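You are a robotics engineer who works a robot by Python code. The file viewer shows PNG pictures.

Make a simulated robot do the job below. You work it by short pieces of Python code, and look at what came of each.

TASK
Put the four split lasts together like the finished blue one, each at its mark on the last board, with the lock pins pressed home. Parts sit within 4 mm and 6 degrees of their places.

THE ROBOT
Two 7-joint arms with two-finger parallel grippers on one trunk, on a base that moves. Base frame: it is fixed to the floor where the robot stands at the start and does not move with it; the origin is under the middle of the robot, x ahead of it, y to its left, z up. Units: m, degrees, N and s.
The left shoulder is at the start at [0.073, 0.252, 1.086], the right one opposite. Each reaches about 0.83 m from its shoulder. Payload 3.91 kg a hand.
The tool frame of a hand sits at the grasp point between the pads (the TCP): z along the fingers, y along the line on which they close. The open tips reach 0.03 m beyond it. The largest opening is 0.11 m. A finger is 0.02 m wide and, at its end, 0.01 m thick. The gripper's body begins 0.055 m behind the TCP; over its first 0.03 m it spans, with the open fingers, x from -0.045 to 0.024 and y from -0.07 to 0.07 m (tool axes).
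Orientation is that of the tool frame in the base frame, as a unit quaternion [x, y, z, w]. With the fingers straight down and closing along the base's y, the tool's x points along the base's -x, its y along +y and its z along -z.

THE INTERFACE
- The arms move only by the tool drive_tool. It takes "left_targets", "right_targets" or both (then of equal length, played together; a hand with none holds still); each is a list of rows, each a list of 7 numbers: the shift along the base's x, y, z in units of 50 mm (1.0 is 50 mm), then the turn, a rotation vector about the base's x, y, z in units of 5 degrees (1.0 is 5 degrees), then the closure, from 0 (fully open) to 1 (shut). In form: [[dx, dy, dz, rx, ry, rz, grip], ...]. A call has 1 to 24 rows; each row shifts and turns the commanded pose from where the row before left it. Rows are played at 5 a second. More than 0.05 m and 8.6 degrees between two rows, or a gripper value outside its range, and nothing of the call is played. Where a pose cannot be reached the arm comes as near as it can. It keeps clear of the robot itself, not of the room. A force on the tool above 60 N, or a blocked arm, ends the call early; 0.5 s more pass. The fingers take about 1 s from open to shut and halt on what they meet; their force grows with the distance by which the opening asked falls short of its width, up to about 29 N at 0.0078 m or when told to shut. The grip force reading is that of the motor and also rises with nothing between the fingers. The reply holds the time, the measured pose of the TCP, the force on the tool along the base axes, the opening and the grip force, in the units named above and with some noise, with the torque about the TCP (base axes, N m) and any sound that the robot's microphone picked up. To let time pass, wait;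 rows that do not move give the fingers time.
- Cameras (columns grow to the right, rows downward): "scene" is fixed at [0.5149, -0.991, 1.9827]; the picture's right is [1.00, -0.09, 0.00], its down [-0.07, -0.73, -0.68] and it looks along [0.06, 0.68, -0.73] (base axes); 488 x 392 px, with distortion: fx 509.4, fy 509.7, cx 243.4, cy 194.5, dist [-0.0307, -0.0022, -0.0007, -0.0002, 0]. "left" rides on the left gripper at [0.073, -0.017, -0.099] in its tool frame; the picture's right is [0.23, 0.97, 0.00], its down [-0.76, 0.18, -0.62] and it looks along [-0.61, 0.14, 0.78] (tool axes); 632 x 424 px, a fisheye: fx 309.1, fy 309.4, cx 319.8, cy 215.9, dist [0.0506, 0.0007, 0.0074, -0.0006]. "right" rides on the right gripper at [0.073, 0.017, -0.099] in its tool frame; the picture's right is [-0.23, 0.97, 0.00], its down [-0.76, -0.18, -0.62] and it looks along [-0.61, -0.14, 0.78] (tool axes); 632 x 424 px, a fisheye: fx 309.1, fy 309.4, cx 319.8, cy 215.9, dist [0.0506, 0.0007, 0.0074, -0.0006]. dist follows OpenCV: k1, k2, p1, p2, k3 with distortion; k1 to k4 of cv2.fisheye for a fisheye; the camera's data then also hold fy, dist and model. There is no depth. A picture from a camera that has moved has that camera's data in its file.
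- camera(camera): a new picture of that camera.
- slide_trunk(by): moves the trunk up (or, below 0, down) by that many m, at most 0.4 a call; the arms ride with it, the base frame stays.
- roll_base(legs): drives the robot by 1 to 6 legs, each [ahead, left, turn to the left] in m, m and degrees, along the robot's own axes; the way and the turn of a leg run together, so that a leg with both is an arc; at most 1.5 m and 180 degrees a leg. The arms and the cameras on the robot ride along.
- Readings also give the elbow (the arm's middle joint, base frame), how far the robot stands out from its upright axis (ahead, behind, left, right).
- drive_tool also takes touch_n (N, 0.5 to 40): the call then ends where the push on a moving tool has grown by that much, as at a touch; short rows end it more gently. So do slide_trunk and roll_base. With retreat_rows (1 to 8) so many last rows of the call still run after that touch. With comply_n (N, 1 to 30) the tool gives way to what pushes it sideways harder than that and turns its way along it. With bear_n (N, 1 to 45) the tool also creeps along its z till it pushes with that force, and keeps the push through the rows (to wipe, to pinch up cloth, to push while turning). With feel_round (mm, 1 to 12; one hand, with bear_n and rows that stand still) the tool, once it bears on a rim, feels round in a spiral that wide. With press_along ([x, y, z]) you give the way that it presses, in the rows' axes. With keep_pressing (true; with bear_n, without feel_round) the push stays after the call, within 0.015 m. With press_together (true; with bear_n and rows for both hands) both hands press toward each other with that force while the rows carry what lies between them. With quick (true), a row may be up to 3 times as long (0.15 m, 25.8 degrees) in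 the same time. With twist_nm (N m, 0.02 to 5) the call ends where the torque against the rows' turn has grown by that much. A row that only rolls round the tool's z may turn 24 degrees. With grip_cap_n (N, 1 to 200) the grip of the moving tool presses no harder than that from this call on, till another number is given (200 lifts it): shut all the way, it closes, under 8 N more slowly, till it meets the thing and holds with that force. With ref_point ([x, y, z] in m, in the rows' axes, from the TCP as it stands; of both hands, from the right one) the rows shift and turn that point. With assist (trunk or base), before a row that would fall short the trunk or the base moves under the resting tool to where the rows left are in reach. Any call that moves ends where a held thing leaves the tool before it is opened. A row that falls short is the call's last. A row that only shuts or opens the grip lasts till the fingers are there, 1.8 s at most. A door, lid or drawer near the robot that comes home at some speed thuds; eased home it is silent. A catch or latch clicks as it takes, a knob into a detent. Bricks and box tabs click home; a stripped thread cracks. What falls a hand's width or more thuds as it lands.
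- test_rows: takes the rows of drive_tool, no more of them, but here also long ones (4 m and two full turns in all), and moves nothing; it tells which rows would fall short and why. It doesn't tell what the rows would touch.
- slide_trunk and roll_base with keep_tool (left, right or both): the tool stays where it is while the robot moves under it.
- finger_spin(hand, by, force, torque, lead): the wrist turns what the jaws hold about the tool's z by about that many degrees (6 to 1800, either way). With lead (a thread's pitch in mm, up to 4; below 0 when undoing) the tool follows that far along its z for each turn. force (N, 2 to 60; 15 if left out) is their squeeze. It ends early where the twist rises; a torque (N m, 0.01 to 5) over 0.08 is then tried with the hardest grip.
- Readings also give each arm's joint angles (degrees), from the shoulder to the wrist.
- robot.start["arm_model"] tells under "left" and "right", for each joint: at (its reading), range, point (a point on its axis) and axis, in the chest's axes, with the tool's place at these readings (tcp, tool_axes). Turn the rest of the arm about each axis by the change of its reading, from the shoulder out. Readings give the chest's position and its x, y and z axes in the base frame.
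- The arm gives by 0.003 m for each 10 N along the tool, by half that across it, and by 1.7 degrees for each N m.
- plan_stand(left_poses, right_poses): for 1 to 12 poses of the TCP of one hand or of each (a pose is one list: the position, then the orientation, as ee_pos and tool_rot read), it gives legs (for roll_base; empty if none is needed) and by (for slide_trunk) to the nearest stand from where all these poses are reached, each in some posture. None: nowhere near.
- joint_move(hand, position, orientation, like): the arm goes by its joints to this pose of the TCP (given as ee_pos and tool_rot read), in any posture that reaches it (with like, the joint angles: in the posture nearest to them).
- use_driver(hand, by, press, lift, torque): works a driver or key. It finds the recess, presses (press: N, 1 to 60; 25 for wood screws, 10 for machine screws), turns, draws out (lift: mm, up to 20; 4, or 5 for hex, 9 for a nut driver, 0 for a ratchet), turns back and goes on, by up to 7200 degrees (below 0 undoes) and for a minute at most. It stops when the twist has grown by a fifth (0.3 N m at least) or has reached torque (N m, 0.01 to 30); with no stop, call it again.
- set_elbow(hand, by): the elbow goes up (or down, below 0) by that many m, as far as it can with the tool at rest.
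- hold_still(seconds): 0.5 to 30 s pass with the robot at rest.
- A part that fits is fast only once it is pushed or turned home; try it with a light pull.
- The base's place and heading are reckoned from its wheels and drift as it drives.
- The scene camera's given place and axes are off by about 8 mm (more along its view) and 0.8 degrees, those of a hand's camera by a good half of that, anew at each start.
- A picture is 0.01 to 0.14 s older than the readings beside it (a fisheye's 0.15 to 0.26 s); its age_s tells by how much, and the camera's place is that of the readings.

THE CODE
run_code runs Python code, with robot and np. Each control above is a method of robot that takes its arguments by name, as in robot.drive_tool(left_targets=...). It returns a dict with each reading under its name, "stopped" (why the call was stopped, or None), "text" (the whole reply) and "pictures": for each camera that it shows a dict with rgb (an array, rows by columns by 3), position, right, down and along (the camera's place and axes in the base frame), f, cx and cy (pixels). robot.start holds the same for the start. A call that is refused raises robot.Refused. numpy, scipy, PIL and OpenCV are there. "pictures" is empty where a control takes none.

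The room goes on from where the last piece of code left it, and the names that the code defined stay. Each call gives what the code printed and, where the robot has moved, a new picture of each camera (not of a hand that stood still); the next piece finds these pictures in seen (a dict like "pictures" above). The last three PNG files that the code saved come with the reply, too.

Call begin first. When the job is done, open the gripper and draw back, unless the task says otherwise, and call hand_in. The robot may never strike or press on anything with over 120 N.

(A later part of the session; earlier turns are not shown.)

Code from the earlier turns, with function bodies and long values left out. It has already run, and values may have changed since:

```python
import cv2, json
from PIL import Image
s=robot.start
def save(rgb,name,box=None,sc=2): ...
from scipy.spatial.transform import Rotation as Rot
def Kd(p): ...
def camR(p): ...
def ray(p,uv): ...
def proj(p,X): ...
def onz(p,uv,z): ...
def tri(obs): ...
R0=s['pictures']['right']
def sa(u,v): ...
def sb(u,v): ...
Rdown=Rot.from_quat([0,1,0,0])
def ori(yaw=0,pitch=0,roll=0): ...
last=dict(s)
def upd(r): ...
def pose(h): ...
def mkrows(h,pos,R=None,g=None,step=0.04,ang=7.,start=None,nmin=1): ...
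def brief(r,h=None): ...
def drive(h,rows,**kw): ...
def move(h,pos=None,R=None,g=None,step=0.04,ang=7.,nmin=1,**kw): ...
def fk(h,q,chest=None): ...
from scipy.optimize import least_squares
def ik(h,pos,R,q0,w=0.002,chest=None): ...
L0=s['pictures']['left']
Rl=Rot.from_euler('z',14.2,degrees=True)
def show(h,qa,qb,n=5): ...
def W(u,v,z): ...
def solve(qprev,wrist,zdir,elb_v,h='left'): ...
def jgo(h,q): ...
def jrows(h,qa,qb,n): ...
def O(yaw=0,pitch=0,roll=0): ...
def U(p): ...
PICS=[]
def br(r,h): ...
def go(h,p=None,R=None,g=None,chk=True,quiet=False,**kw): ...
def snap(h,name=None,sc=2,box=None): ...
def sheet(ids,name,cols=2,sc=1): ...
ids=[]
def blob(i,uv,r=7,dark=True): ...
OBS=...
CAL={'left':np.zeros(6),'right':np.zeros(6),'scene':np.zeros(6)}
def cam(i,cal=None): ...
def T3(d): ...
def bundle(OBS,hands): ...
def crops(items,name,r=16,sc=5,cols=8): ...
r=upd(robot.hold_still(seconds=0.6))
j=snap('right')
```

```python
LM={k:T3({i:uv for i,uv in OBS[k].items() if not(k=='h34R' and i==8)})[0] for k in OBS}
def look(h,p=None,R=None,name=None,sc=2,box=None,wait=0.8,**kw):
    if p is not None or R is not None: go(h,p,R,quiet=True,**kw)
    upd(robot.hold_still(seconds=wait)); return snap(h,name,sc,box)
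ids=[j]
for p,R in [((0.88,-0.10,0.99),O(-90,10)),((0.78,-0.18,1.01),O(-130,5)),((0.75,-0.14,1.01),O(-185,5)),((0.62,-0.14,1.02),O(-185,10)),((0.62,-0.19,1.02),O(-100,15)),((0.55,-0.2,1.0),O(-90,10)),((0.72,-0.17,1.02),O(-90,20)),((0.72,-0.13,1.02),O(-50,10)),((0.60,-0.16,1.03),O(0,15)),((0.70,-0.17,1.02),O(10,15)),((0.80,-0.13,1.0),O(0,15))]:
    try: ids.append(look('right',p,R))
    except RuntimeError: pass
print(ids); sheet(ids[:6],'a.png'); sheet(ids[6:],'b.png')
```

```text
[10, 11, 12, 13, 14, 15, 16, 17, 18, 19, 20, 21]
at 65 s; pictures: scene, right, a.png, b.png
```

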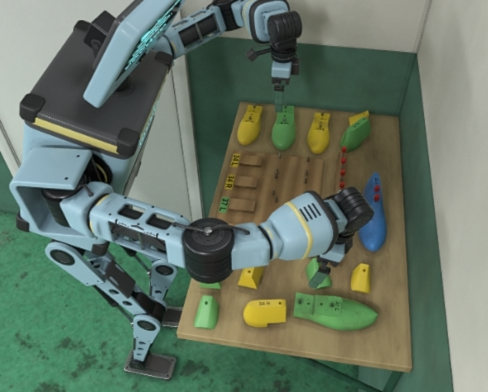

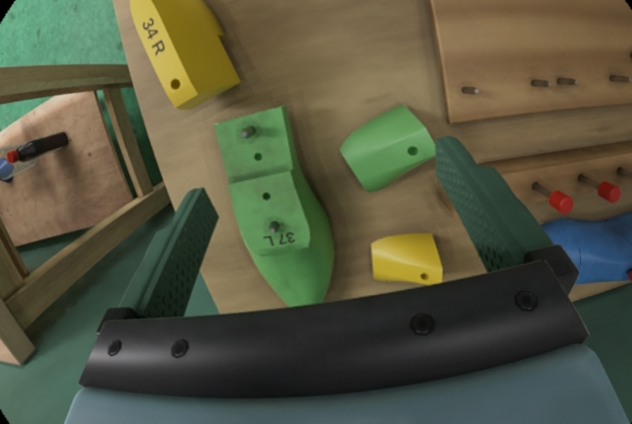

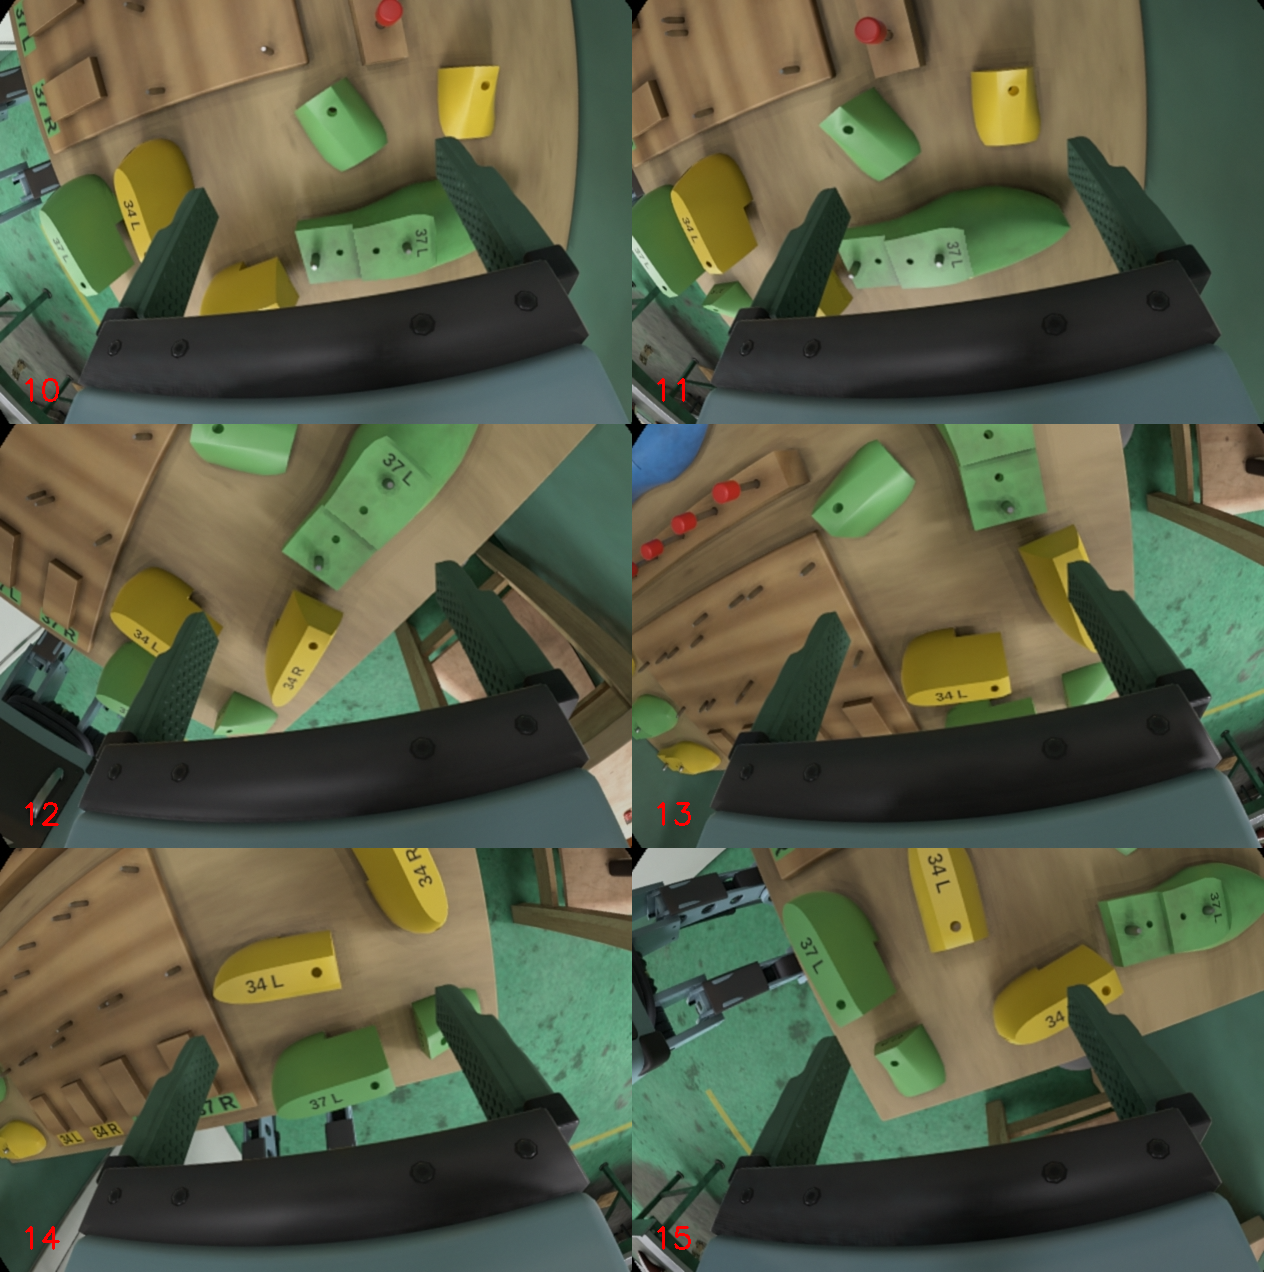

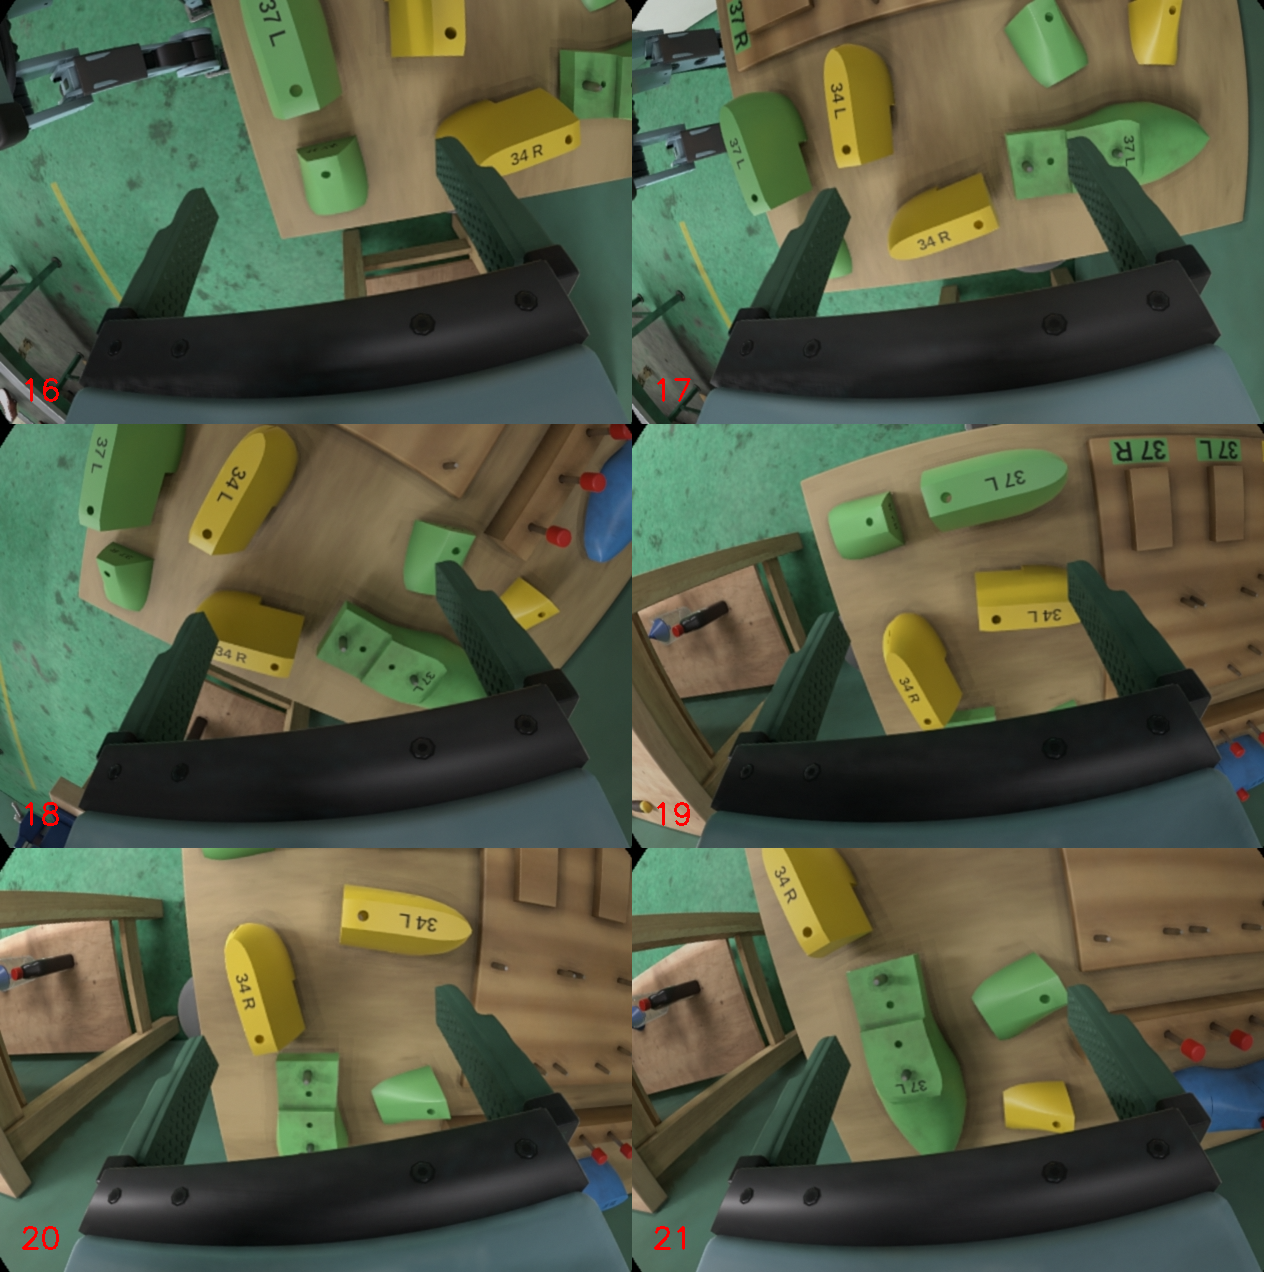

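```python
OBS={'h34L':{11:(78,264),13:(363,265),14:(317,124),15:(324,78),16:(450,33),17:(214,150),18:(207,110),19:(364,195),20:(363,68)},
'h34R':{12:(313,222),15:(474,143),16:(567,140),17:(346,225),18:(274,243),19:(295,297),20:(259,191),21:(175,84)},
'h37L':{14:(375,237),15:(209,157),16:(296,91),17:(123,199),18:(90,86),19:(314,73)},
'cA':{15:(262,214),16:(326,175),19:(237,98),18:(108,150)},
'cB':{10:(332,111),11:(216,130),13:(206,84),17:(417,17),18:(455,127),20:(430,263),21:(412,151)},
'cC':{10:(485,86),11:(382,91),18:(542,190),21:(424,276)},
'f37Lr':{10:(339,252),11:(246,261),12:(335,115),13:(356,11),15:(517,76),17:(418,161),18:(362,225),20:(309,245),21:(258,157)},
'f37Lf':{10:(376,251),11:(278,261),12:(363,86),15:(551,68),18:(392,242),20:(309,277),21:(266,196)}}
for k in OBS:
    for i in OBS[k]: OBS[k][i]=blob(i,OBS[k][i],7 if k[0]!='h' else 8)
bundle(OBS,['right'])
for k in OBS: print(k,*T3(OBS[k]))
crops([(i,uv,k,proj(cam(i),T3(OBS[k])[0])[0]) for k in OBS for i,uv in OBS[k].items()],'a.png')
```

```text
right [ 2.0767 -5.4612  5.6991] [ 0.0015 -0.1613 -0.0186]
rms 4.028986818801074
h34L [ 0.6377 -0.14    0.9132] [[-2.1, 1.1], [-0.7, -2.0], [0.8, 1.9], [2.2, 1.2], [-1.1, -0.9], [0.6, -1.1], [0.7, -0.0], [-0.4, -0.6], [-0.3, 0.6]]
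h34R [ 0.7226 -0.2175  0.9143] [[-0.3, -0.8], [1.4, 1.0], [0.1, -0.6], [-0.8, -0.8], [-0.5, 0.1], [-0.3, -0.5], [0.3, 0.2], [-0.7, 0.3]]
h37L [ 0.5429 -0.1565  0.9214] [[0.4, 2.5], [2.1, 0.9], [-0.3, -1.0], [0.2, -0.9], [0.6, 0.0], [-0.3, 0.1]]
cA [ 0.5439 -0.2235  0.8851] [[1.2, 0.9], [-0.3, -0.6], [0.6, -0.1], [-0.6, -0.3]]
cB [ 0.8093 -0.0707  0.8828] [[-0.2, 0.0], [0.2, 0.4], [-0.4, -1.5], [-1.2, -0.4], [-0.5, 0.3], [1.0, 0.3], [-0.9, -0.1]]
cC [ 0.9262 -0.0711  0.8786] [[-0.3, -1.1], [0.1, 0.5], [-0.1, 0.3], [-0.2, 0.1]]
f37Lr [ 0.7945 -0.1877  0.8748] [[4.8, -2.1], [5.3, -1.1], [3.4, -4.3], [9.6, 35.6], [3.6, 0.7], [2.9, -0.9], [2.6, 1.5], [0.4, 2.6], [0.8, 4.2]]
f37Lf [ 0.8214 -0.1876  0.8837] [[0.0, -0.9], [0.3, 0.2], [-0.8, -0.4], [0.7, 0.9], [-0.6, 0.2], [0.6, 0.1], [-0.5, -0.2]]
at 65 s; pictures: a.png
```

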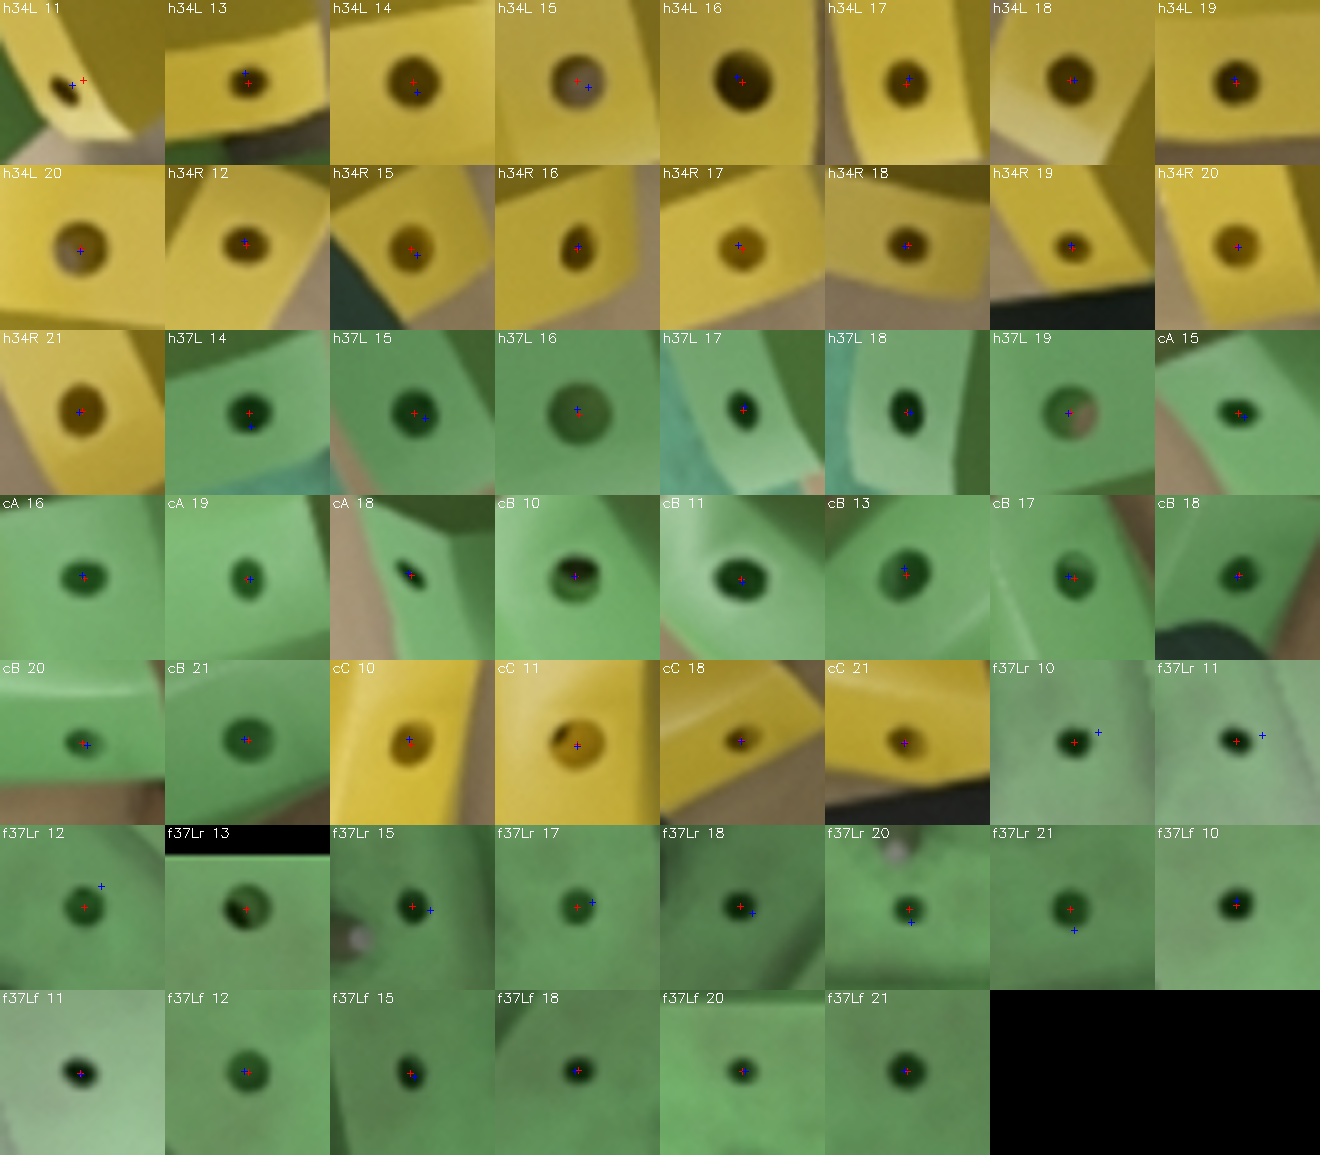

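```python
OBS['f37Lf'][13]=OBS['f37Lr'].pop(13); OBS['h34L'].pop(11)
bundle(OBS,['right'])
for k in OBS: print(k,*T3(OBS[k]))
P=[];B=[]
for n in range(8):
    robot.hold_still(seconds=0.5); j=snap('right'); p=PICS[j]; P.append(np.r_[p['position']*1000,np.degrees(Rot.from_matrix(camR(p)@camR(PICS[21]).T).as_rotvec())]); B.append(blob(j,(258,157),7)); PICS.pop()
print(np.array(P)); print(np.array(B))
```

```text
right [ 1.1877 -4.9319  4.8101] [0.0421 0.0101 0.0266]
rms 0.7343751458247303
h34L [ 0.6376 -0.14    0.9157] [[-0.5, -0.5], [0.9, 2.7], [2.3, 1.2], [-0.0, -0.9], [-0.3, -0.9], [0.0, 0.4], [-0.1, -0.0], [0.3, 0.5]]
h34R [ 0.7225 -0.2174  0.9153] [[-0.2, -0.5], [1.3, 1.0], [-0.2, -0.5], [-0.7, -0.9], [-0.4, 0.2], [-0.3, -0.4], [0.4, 0.3], [-0.5, 0.2]]
h37L [ 0.5427 -0.1565  0.9219] [[0.6, 2.5], [2.3, 0.9], [-0.0, -0.8], [0.1, -0.9], [0.6, -0.1], [-0.1, -0.1]]
cA [ 0.5438 -0.2236  0.8854] [[1.3, 0.8], [-0.2, -0.5], [0.6, -0.3], [-0.6, -0.3]]
cB [ 0.8093 -0.0706  0.8838] [[-0.1, -0.0], [0.3, 0.5], [-0.4, -1.3], [-1.2, -0.4], [-0.5, 0.4], [1.0, 0.2], [-0.7, -0.1]]
cC [ 0.9261 -0.071   0.88  ] [[-0.4, -1.1], [0.2, 0.6], [-0.2, 0.3], [-0.0, 0.1]]
f37Lr [ 0.7906 -0.1869  0.8779] [[0.3, -0.8], [0.5, 0.5], [-0.3, -0.0], [0.7, 1.1], [-1.1, -0.7], [-0.4, 0.4], [0.7, 0.2], [-0.2, 0.0]]
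f37Lf [ 0.8212 -0.1874  0.8849] [[-0.1, -0.9], [0.1, 0.4], [-0.9, 0.1], [0.3, 0.9], [-0.6, 0.3], [0.8, 0.2], [-0.3, -0.2], [-0.3, -1.2]]
[[ 704.8    -297.6    1116.        0.0021    0.005    -0.0043]
 [ 704.8    -297.6    1116.       -0.0004    0.0089   -0.005 ]
 [ 704.8    -297.6    1116.        0.003     0.0124    0.0022]
 [ 704.8    -297.6    1116.       -0.0003    0.0114    0.0012]
 [ 704.8    -297.6    1116.        0.0004    0.0124    0.0012]
 [ 704.8    -297.6    1116.       -0.0003    0.0089   -0.0037]
 [ 704.8    -297.6    1116.        0.0024    0.0063   -0.0021]
 [ 704.8    -297.6    1116.        0.0015    0.0122   -0.0037]]
[[257.6097 156.3031]
 [257.6122 156.3456]
 [257.5676 156.3476]
 [257.559  156.333 ]
 [257.5593 156.341 ]
 [257.578  156.3344]
 [257.5746 156.3142]
 [257.6019 156.313 ]]
at 69 s; pictures: scene
```

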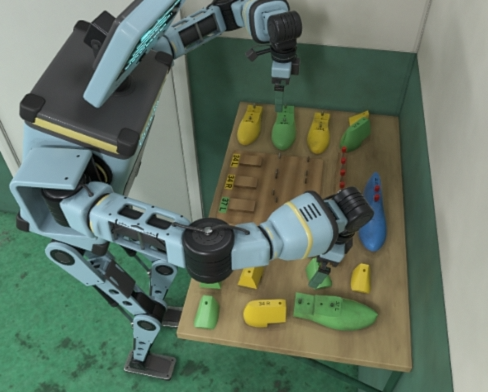

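```python
_snap=snap
def snap(h,name=None,sc=2,box=None):
    i=_snap(h,name,sc,box)
    if h!='scene':
        PICS[i]['q']=list(last[h+'_joint angles']); PICS[i]['chest']=(np.array(last['chest position']),np.array(last['chest axes']).T); PICS[i]['w']=last[h+'_gripper_width']
    return i
r=upd(robot.set_elbow(hand='left',by=0.10)); br(r,'left')
i=look('left',(0.66,0.40,1.05),O(0,10),'a.png'); br(last,'left'); print(i)
```

```text
l uvz [0.6604 0.3301 1.1299] ypr [0.1 0.  0. ] F [ 0.5 -0.2 -0.8] T [0.02 0.   0.01] w 0.1099 gf 0.0 q [ 148   51 -116  109  113  -87   52] elb [0.45 0.56 1.32]
l uvz [0.6567 0.366  1.082 ] ypr [ 0.   6.6 -0.1] F [ 0.6 -1.1 -0.3] T [ 0.02 -0.01  0.  ] w 0.1099 gf 0.1 q [ 143   54 -120  106  112  -87   46] elb [0.45 0.57 1.3 ]
STOPPED stopped in row 3 (left hand): the arm was blocked (forearm on something outside); the commanded pose is now the measured one
  >> the left forearm leant on something, up to 48 N
  >> hardest press of base, trunk or arm so far: 48 N
  >> stops so far: 1
  >> stopped in row 3 (left hand): the arm was blocked (forearm on something outside); the commanded pose is now the measured one
l uvz [0.6613 0.3654 1.0805] ypr [-0.3  6.5 -0. ] F [-0.6  0.9  0. ] T [-0.05 -0.02  0.02] w 0.1099 gf 0.1 q [ 143   54 -119  106  112  -87   46] elb [0.45 0.57 1.3 ]
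  >> left_mean force: [-0.14, 0.14, -0.1]
  >> right_mean force: [-0.22, -0.29, 0.14]
  >> the left forearm leant on something, up to 26 N
  >> hardest press of base, trunk or arm so far: 48 N
  >> stops so far: 1
22
at 73 s; hardest press of base, trunk or arm so far: 48 N; pictures: scene, left, a.png
```

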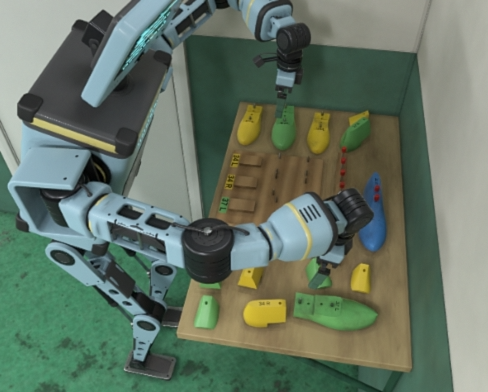

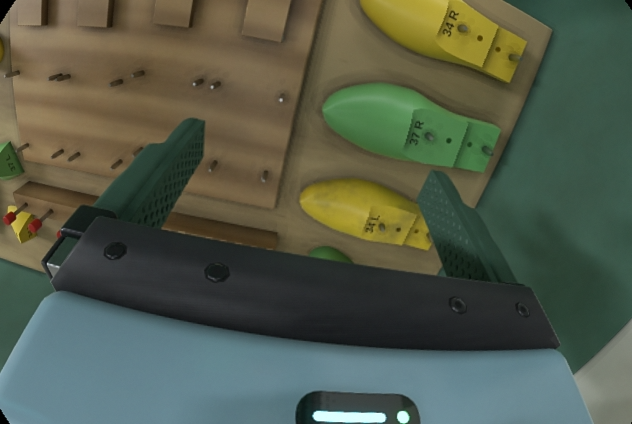

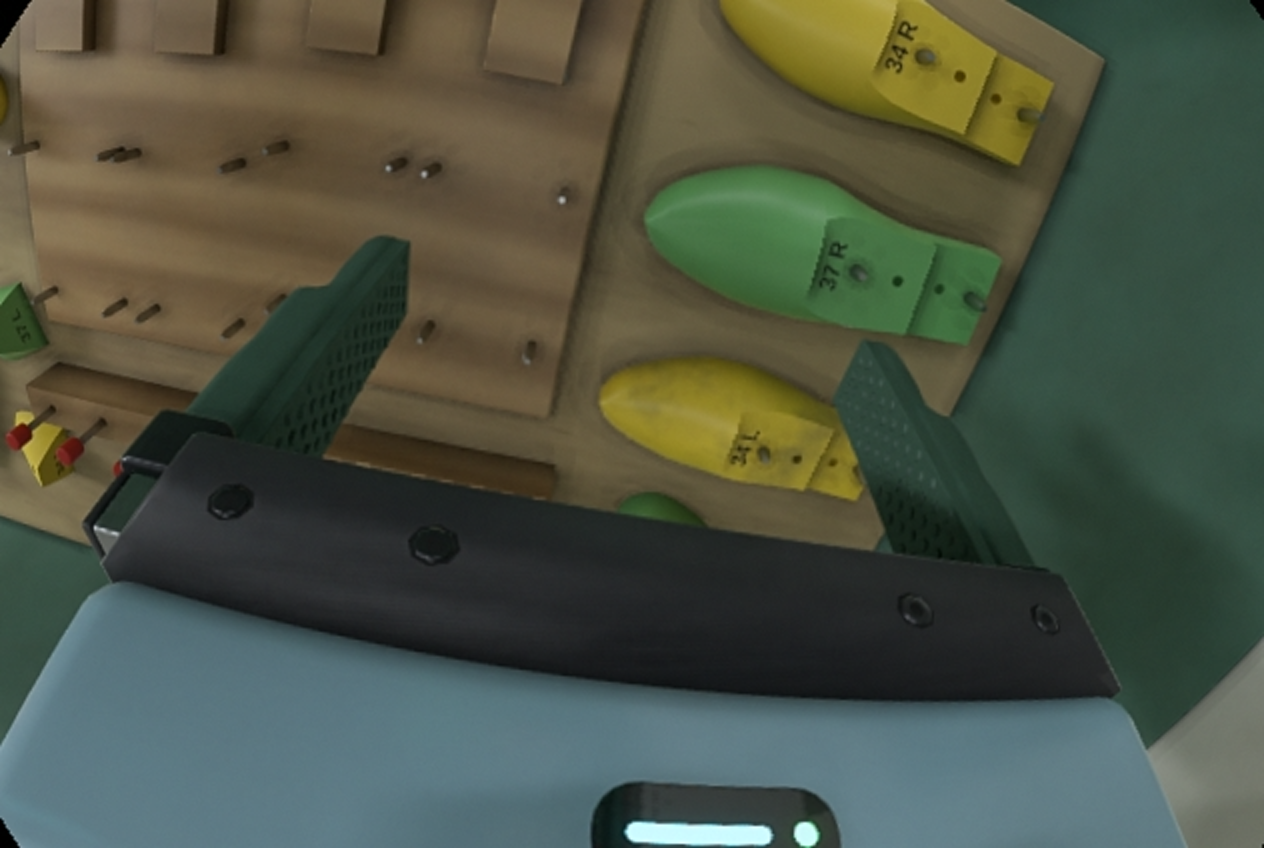

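```python
print(U(last['left_elbow']))
r=go('left',(0.69,0.25,1.11),O(0,5),step=0.02)
print(U(last['left_elbow']))
```

```text
[0.453  0.5688 1.2999]
l uvz [0.6898 0.2503 1.11  ] ypr [ 0.3  5.  -0.4] F [-0.4  1.3  0.9] T [0.02 0.01 0.  ] w 0.1099 gf 0.1 q [ 142   36 -114   99  119  -85   55] elb [0.51 0.49 1.33]
  >> the left forearm leant on something, up to 13 N
  >> hardest press of base, trunk or arm so far: 48 N
  >> stops so far: 1
[0.5115 0.4893 1.3302]
at 76 s; hardest press of base, trunk or arm so far: 48 N; pictures: scene, left
```

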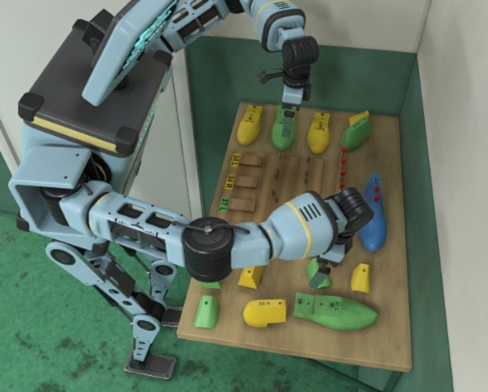

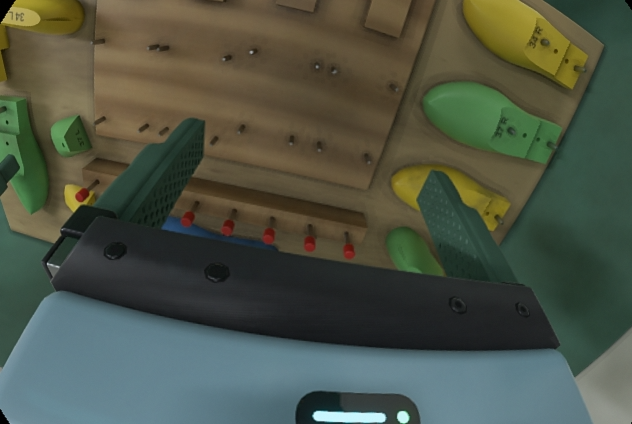

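```python
print('pedal',U(onz(R0,(212,95),0.02)),U(onz(L0,(55,72),0.02)))
print('bench foot',U(onz(R0,(145,155),0.0)))
X,e=tri([(R0,(131,50)),(L0,(17,15))]); print(U(X),e)
print(onz(cam(19),(165,112),0.0),onz(cam(20),(158,55),0.0))
i=look('right',(0.62,-0.25,1.12),O(-90,-15),'a.png'); br(last,'right')
```

```text
pedal [[ 0.6906 -0.4894  0.02  ]] [[ 0.6857 -0.5018  0.02  ]]
bench foot [[ 0.9612 -0.8867  0.    ]]
[ 0.4887 -0.8346 -0.0325] [[3.5, 3.2], [-2.1, -3.8]]
[[ 0.4708 -0.8239  0.    ]] [[ 0.4659 -0.8329  0.    ]]
r uvz [ 0.6206 -0.2489  1.1202] ypr [-89.8 -14.9   0.2] F [-0.  -1.1 -0.1] T [ 0.02 -0.01 -0.01] w 0.1102 gf 0.1 q [ 136   58 -100  120  -80  106  -30] elb [ 0.45 -0.46  1.27]
  >> left_mean force: [0.13, -0.05, -0.19]
  >> right_mean force: [0.17, -0.05, -0.3]
  >> hardest press of base, trunk or arm so far: 48 N
  >> stops so far: 1
at 80 s; hardest press of base, trunk or arm so far: 48 N; pictures: scene, right, a.png
```

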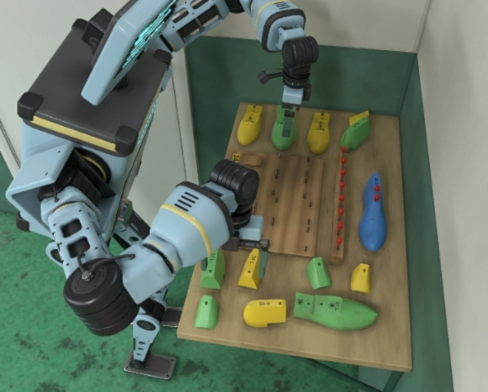

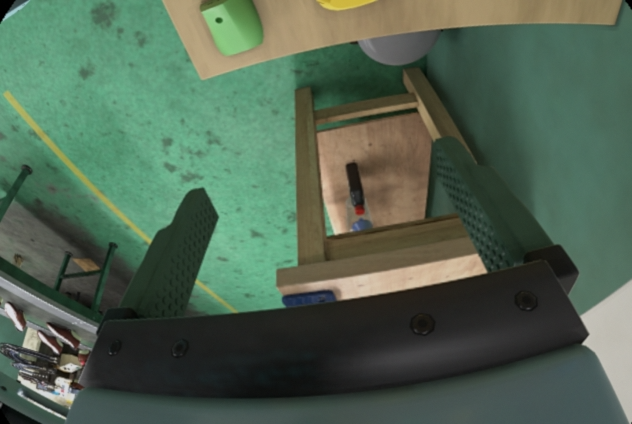

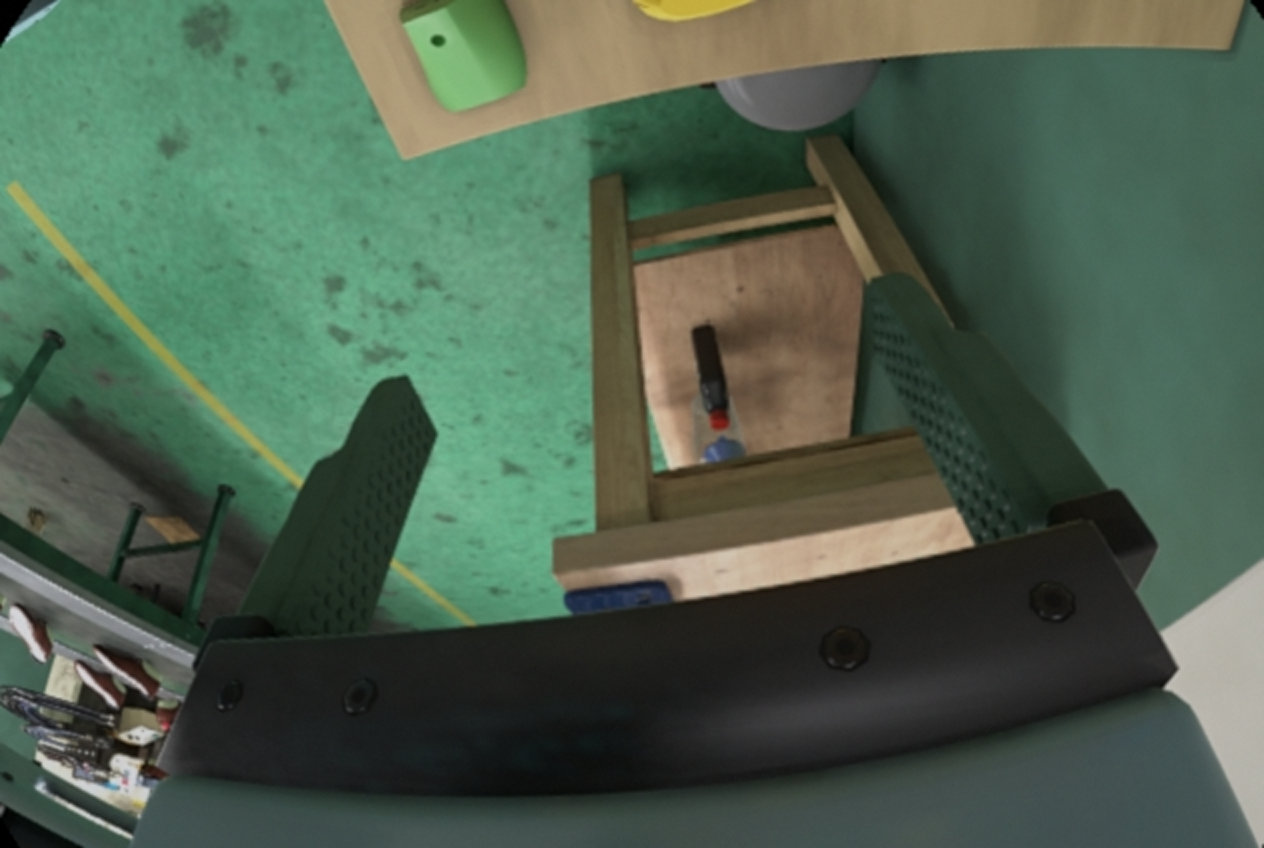

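```python
r=upd(robot.roll_base(legs=[[0.04,-0.13,-0.7]])); br(r,'left'); br(r,'right'); print(r['robot x, y, heading'],U(r['chest position']))
STAND=1
SC={0:np.zeros(3),1:np.zeros(3)}
def br(r,h):
    R=Rot.from_quat(r[h+'_tool_rot']); e=(Rl*R*Rdown.inv()).as_euler('ZYX',degrees=True)
    print(h[0],'uvz',U(r[h+'_ee_pos']).round(4),'ypr',e.round(1),'F',U(r[h+'_contact_force']).round(1),'T',U(r[h+'_torque']).round(2),'w',r[h+'_gripper_width'],'gf',r[h+'_gripper_force'],'q',np.round(r[h+'_joint angles']).astype(int),'elb',U(r[h+'_elbow']).round(3))
    if r['stopped']: print('STOPPED',r['stopped'])
    for l in r['text'].split('\n'):
        k=l.split(':')[0]
        if not (k in s or k=='time_s' or 'joints allow' in l or 'so far' in l or 'mean force' in l): print('  >>',l)
ELB=0.525
def predict(h,rows):
    q=np.array(last[h+'_joint angles']); p,R,pts=fk(h,q); out=[]
    for rw in rows:
        p=p+np.array(rw[:3])*.05; R=Rot.from_rotvec(np.radians(np.array(rw[3:6])*5))*R
        q,e=ik(h,p,R,q); out.append((U(fk(h,q)[2][3]),q))
    return out
def go(h,p=None,R=None,g=None,chk=True,quiet=False,**kw):
    rows=mkrows(h,None if p is None else W(*p),R,g,kw.pop('step',0.04),kw.pop('ang',7.),nmin=kw.pop('nmin',1))
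    if chk and len(rows)<=24:
        t=robot.test_rows(**{h+'_targets':[list(map(float,x)) for x in rows]})['text']
        if 'every row' not in t: print('NOT MOVED:',t); raise RuntimeError('reach')
    if h=='left' and chk:
        e0=U(last['left_elbow'])[1]; ev=max(o[0][1] for o in predict(h,rows))
        if ev>ELB and ev>e0+0.002: print('NOT MOVED: elbow would be at',ev); raise RuntimeError('elbow')
        if ev>0.46 and len(rows)>3 and not kw:      # near the wall: short pieces, checking the real elbow
            p1=pose(h)[0]+np.sum(np.array(rows)[:,:3],0)*.05
            for i in range(0,len(rows),3):
                ev=max(o[0][1] for o in predict(h,rows[i:i+3])); e0=U(last['left_elbow'])[1]
                if ev>ELB and ev>e0+0.002: print('HALTED: elbow would be at',ev); raise RuntimeError('elbow')
                r=drive(h,rows[i:i+3])
                if r['stopped']: break
            if not quiet or r['stopped']: br(r,h)
            if r['stopped']: raise RuntimeError('stopped')
            return r
    r=drive(h,rows,**kw)
    if not quiet or r['stopped']: br(r,h)
    if r['stopped'] and not kw: raise RuntimeError('stopped')
    return r
for tg,R in [((0.56,0.53,0.95),O(-90)),((0.56,0.53,0.95),O(90)),((0.78,0.5,0.95),O(-90)),((0.7,0.2,1.05),O(0,10))]:
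    o=predict('left',mkrows('left',W(*tg),R)); print(tg,o[-1][0],o[-1][1].round(0))
```

```text
l uvz [0.7332 0.116  1.11  ] ypr [-0.2  5.1 -0.5] F [-0.5 -0.9  0.5] T [-0.01  0.03  0.03] w 0.1099 gf 0.1 q [ 141   36 -114   99  118  -84   55] elb [0.56 0.36 1.33]
  >> hardest press of base, trunk or arm so far: 48 N
  >> stops so far: 1
r uvz [ 0.6589 -0.383   1.119 ] ypr [-90.6 -14.8   0.2] F [-0.4  0.1  0. ] T [ 0.02 -0.    0.01] w 0.1102 gf 0.0 q [ 136   58 -100  120  -80  106  -30] elb [ 0.48 -0.59  1.27]
  >> hardest press of base, trunk or arm so far: 48 N
  >> stops so far: 1
[0.2337, -0.1315, -14.4] [ 0.285  -0.0663  1.2008]
(0.56, 0.53, 0.95) [0.2517 0.5121 1.1466] [ 139.  107. -121.  106.   82.  -90.  -88.]
(0.56, 0.53, 0.95) [0.2524 0.5096 1.1311] [ 148.  108. -126.  106.   79.  -93.   92.]
(0.78, 0.5, 0.95) [0.4815 0.4684 1.2136] [ 121.   63. -119.   65.  103.  -75.  -91.]
(0.7, 0.2, 1.05) [0.5224 0.4178 1.2954] [ 139.   49. -120.  107.  114.  -84.   50.]
at 82 s; hardest press of base, trunk or arm so far: 48 N; pictures: scene, right, left
```

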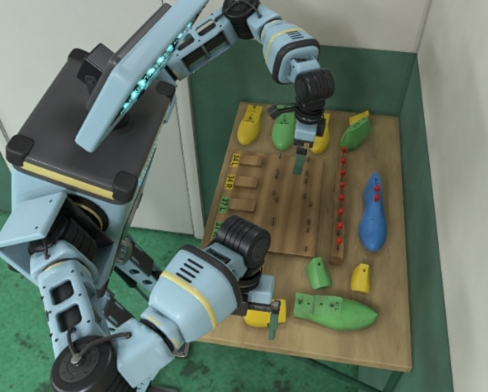

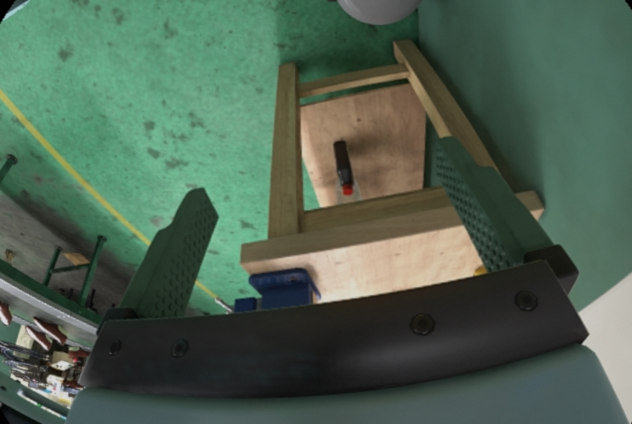

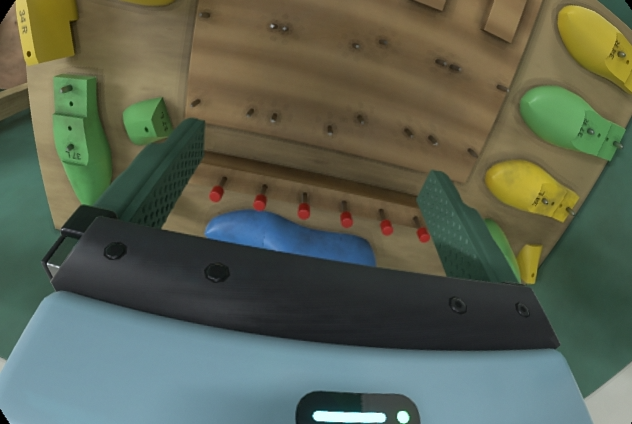

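```python
ids=[]
for p,R in [((0.62,0.10,1.01),O(0,15)),((0.62,0.27,1.01),O(0,15)),((0.73,0.27,1.0),O(0,15)),((0.73,0.10,1.0),O(0,15)),((0.83,0.12,1.03),O(0,5)),((0.83,0.28,1.03),O(0,5))]:
    try: ids.append(look('left',p,R)); br(last,'left')
    except RuntimeError: pass
print(ids); sheet(ids,'a.png')
```

```text
l uvz [0.6212 0.0993 1.0121] ypr [-0.2 15.2  0.1] F [-0.5 -0.   0. ] T [ 0.   -0.02  0.01] w 0.1099 gf 0.0 q [ 134   38 -118  119  116  -75   70] elb [0.566 0.372 1.291]
l uvz [0.6167 0.2684 1.0087] ypr [-0.2 15.  -0. ] F [-0.3 -0.4 -0.6] T [-0.01 -0.   -0.03] w 0.1099 gf 0.2 q [ 137   67 -122  121  107  -88   49] elb [0.45  0.481 1.248]
l uvz [0.7281 0.2693 1.0006] ypr [ 0.5 14.7 -0.1] F [-0.1  0.4  0.2] T [ 0.01 -0.04  0.02] w 0.1099 gf 0.1 q [ 130   51 -121   94  111  -86   37] elb [0.523 0.431 1.258]
l uvz [0.7338 0.1001 0.9988] ypr [-0.1 15.4  0. ] F [ 0.3 -0.2 -0.6] T [0.04 0.02 0.02] w 0.1099 gf 0.1 q [ 126   30 -116   92  117  -82   54] elb [0.598 0.333 1.265]
l uvz [0.8327 0.1243 1.0318] ypr [-0.2  4.8  0.3] F [0.1 0.7 0.2] T [0.01 0.   0.03] w 0.1099 gf 0.0 q [ 126   26 -114   73  112  -83   42] elb [0.607 0.306 1.274]
l uvz [0.8285 0.2789 1.0294] ypr [-0.2  4.9  0.1] F [0.6 0.1 0.6] T [ 0.01 -0.02  0.01] w 0.1099 gf 0.0 q [ 127   42 -117   73  109  -84   26] elb [0.561 0.388 1.264]
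[24, 25, 26, 27, 28, 29]
at 96 s; hardest press of base, trunk or arm so far: 48 N; pictures: scene, left, a.png
```

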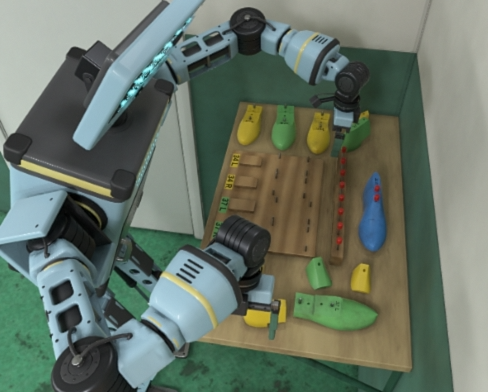

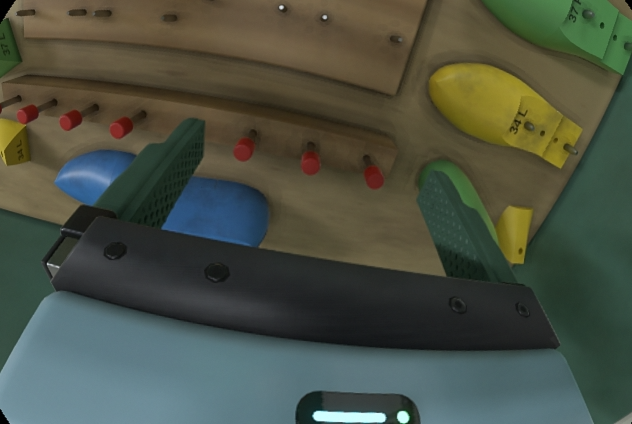

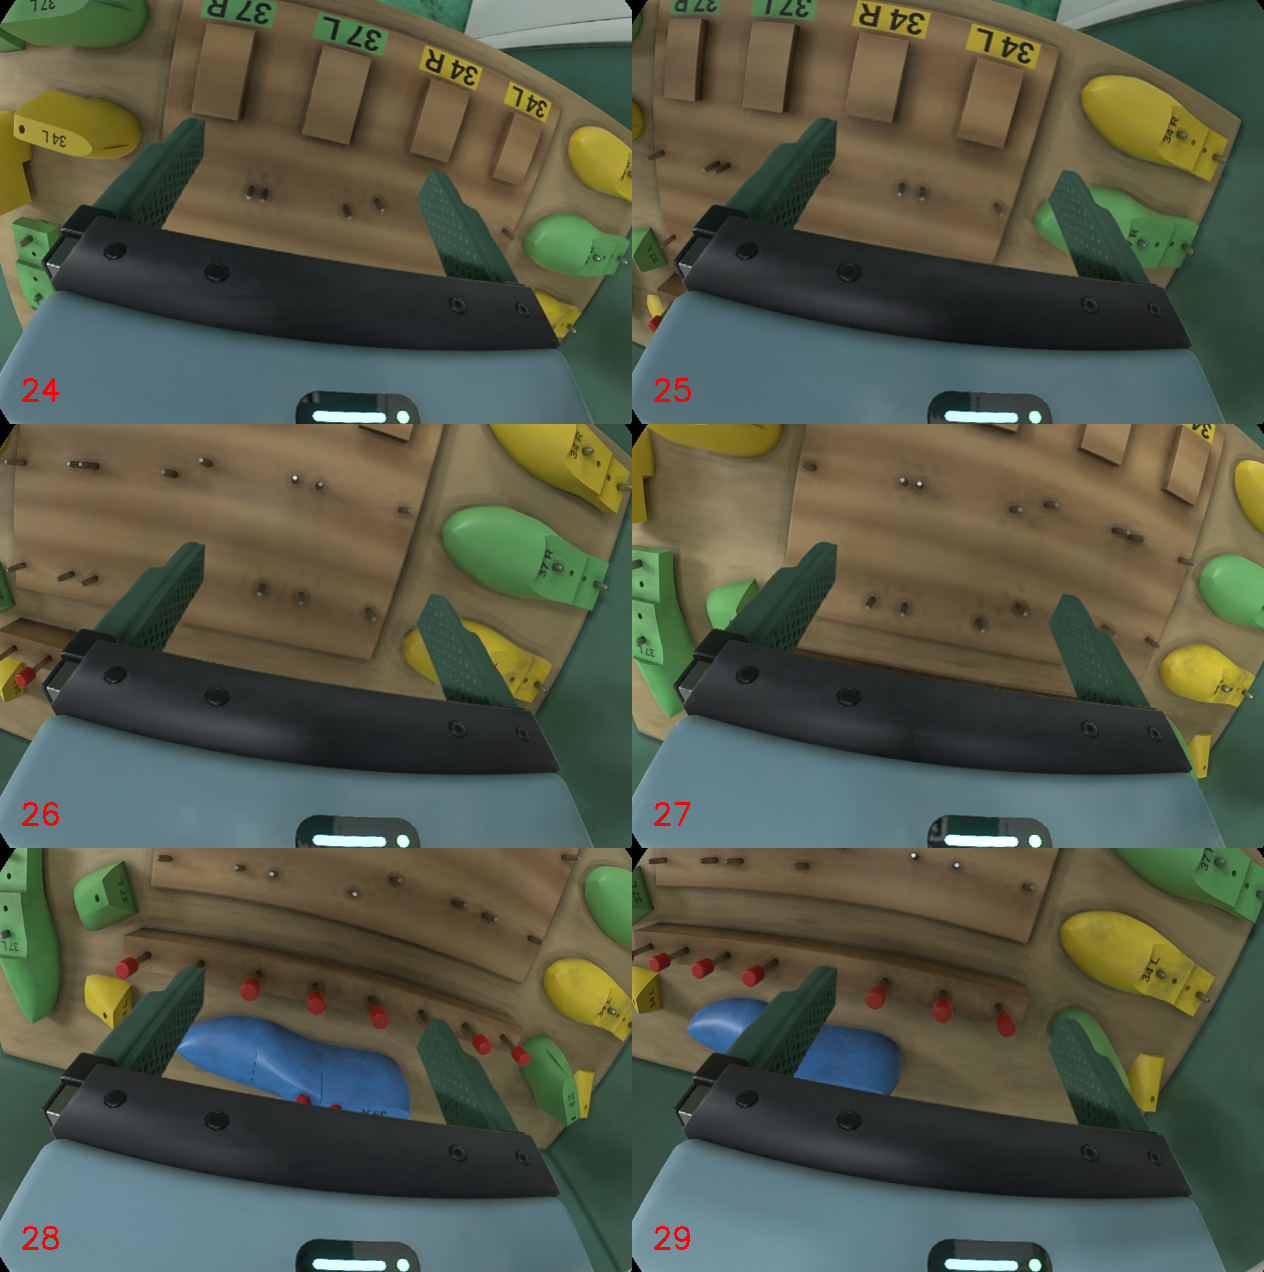

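```python
ids=[]
for p,R in [((0.89,0.17,1.04),O(0,-3)),((0.86,0.17,1.02),O(0,-20)),((0.86,0.42,1.04),O(20,-10)),((0.78,0.48,1.01),O(0,0)),((0.76,0.48,1.01),O(50,5)),((0.72,0.48,1.01),O(100,5))]:
    try: ids.append(look('left',p,R)); br(last,'left')
    except RuntimeError: pass
print(ids); sheet(ids,'a.png')
```

```text
l uvz [0.8863 0.1712 1.041 ] ypr [-0.  -2.9 -0.1] F [-0.3 -0.2 -0.8] T [-0.01 -0.01  0.02] w 0.1099 gf 0.1 q [ 126   27 -114   64  108  -79   33] elb [0.604 0.314 1.265]
l uvz [0.8621 0.1695 1.0181] ypr [ -0.1 -19.9  -0.3] F [0.6 0.5 0.5] T [0.01 0.02 0.04] w 0.1099 gf 0.0 q [ 130   37 -119   90   90  -60   53] elb [0.573 0.367 1.278]
l uvz [0.863  0.4224 1.0409] ypr [ 20.4 -10.    0. ] F [0.4 0.2 0. ] T [ 0.   -0.01 -0.02] w 0.1099 gf 0.1 q [ 128   51 -119   64  102  -74   30] elb [0.524 0.428 1.258]
l uvz [0.7788 0.4765 1.0086] ypr [-0.2 -0.2 -0.1] F [ 0.2 -0.   0.3] T [-0.02 -0.   -0.02] w 0.1099 gf 0.1 q [ 127   64 -116   71  101  -82    4] elb [0.47  0.471 1.233]
l uvz [0.7578 0.4789 1.0107] ypr [49.8  5.3  0. ] F [-0.2  0.   0.2] T [0.02 0.05 0.03] w 0.1099 gf 0.1 q [ 129   66 -118   71  105  -86   52] elb [0.462 0.478 1.234]
l uvz [0.7221 0.4813 1.0102] ypr [100.2   5.    0.2] F [ 0.2  0.  -0.4] T [0.   0.02 0.  ] w 0.1099 gf 0.1 q [ 130   75 -116   83  101  -83  106] elb [0.41  0.5   1.224]
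[30, 31, 32, 33, 34, 35]
at 113 s; hardest press of base, trunk or arm so far: 48 N; pictures: scene, left, a.png
```

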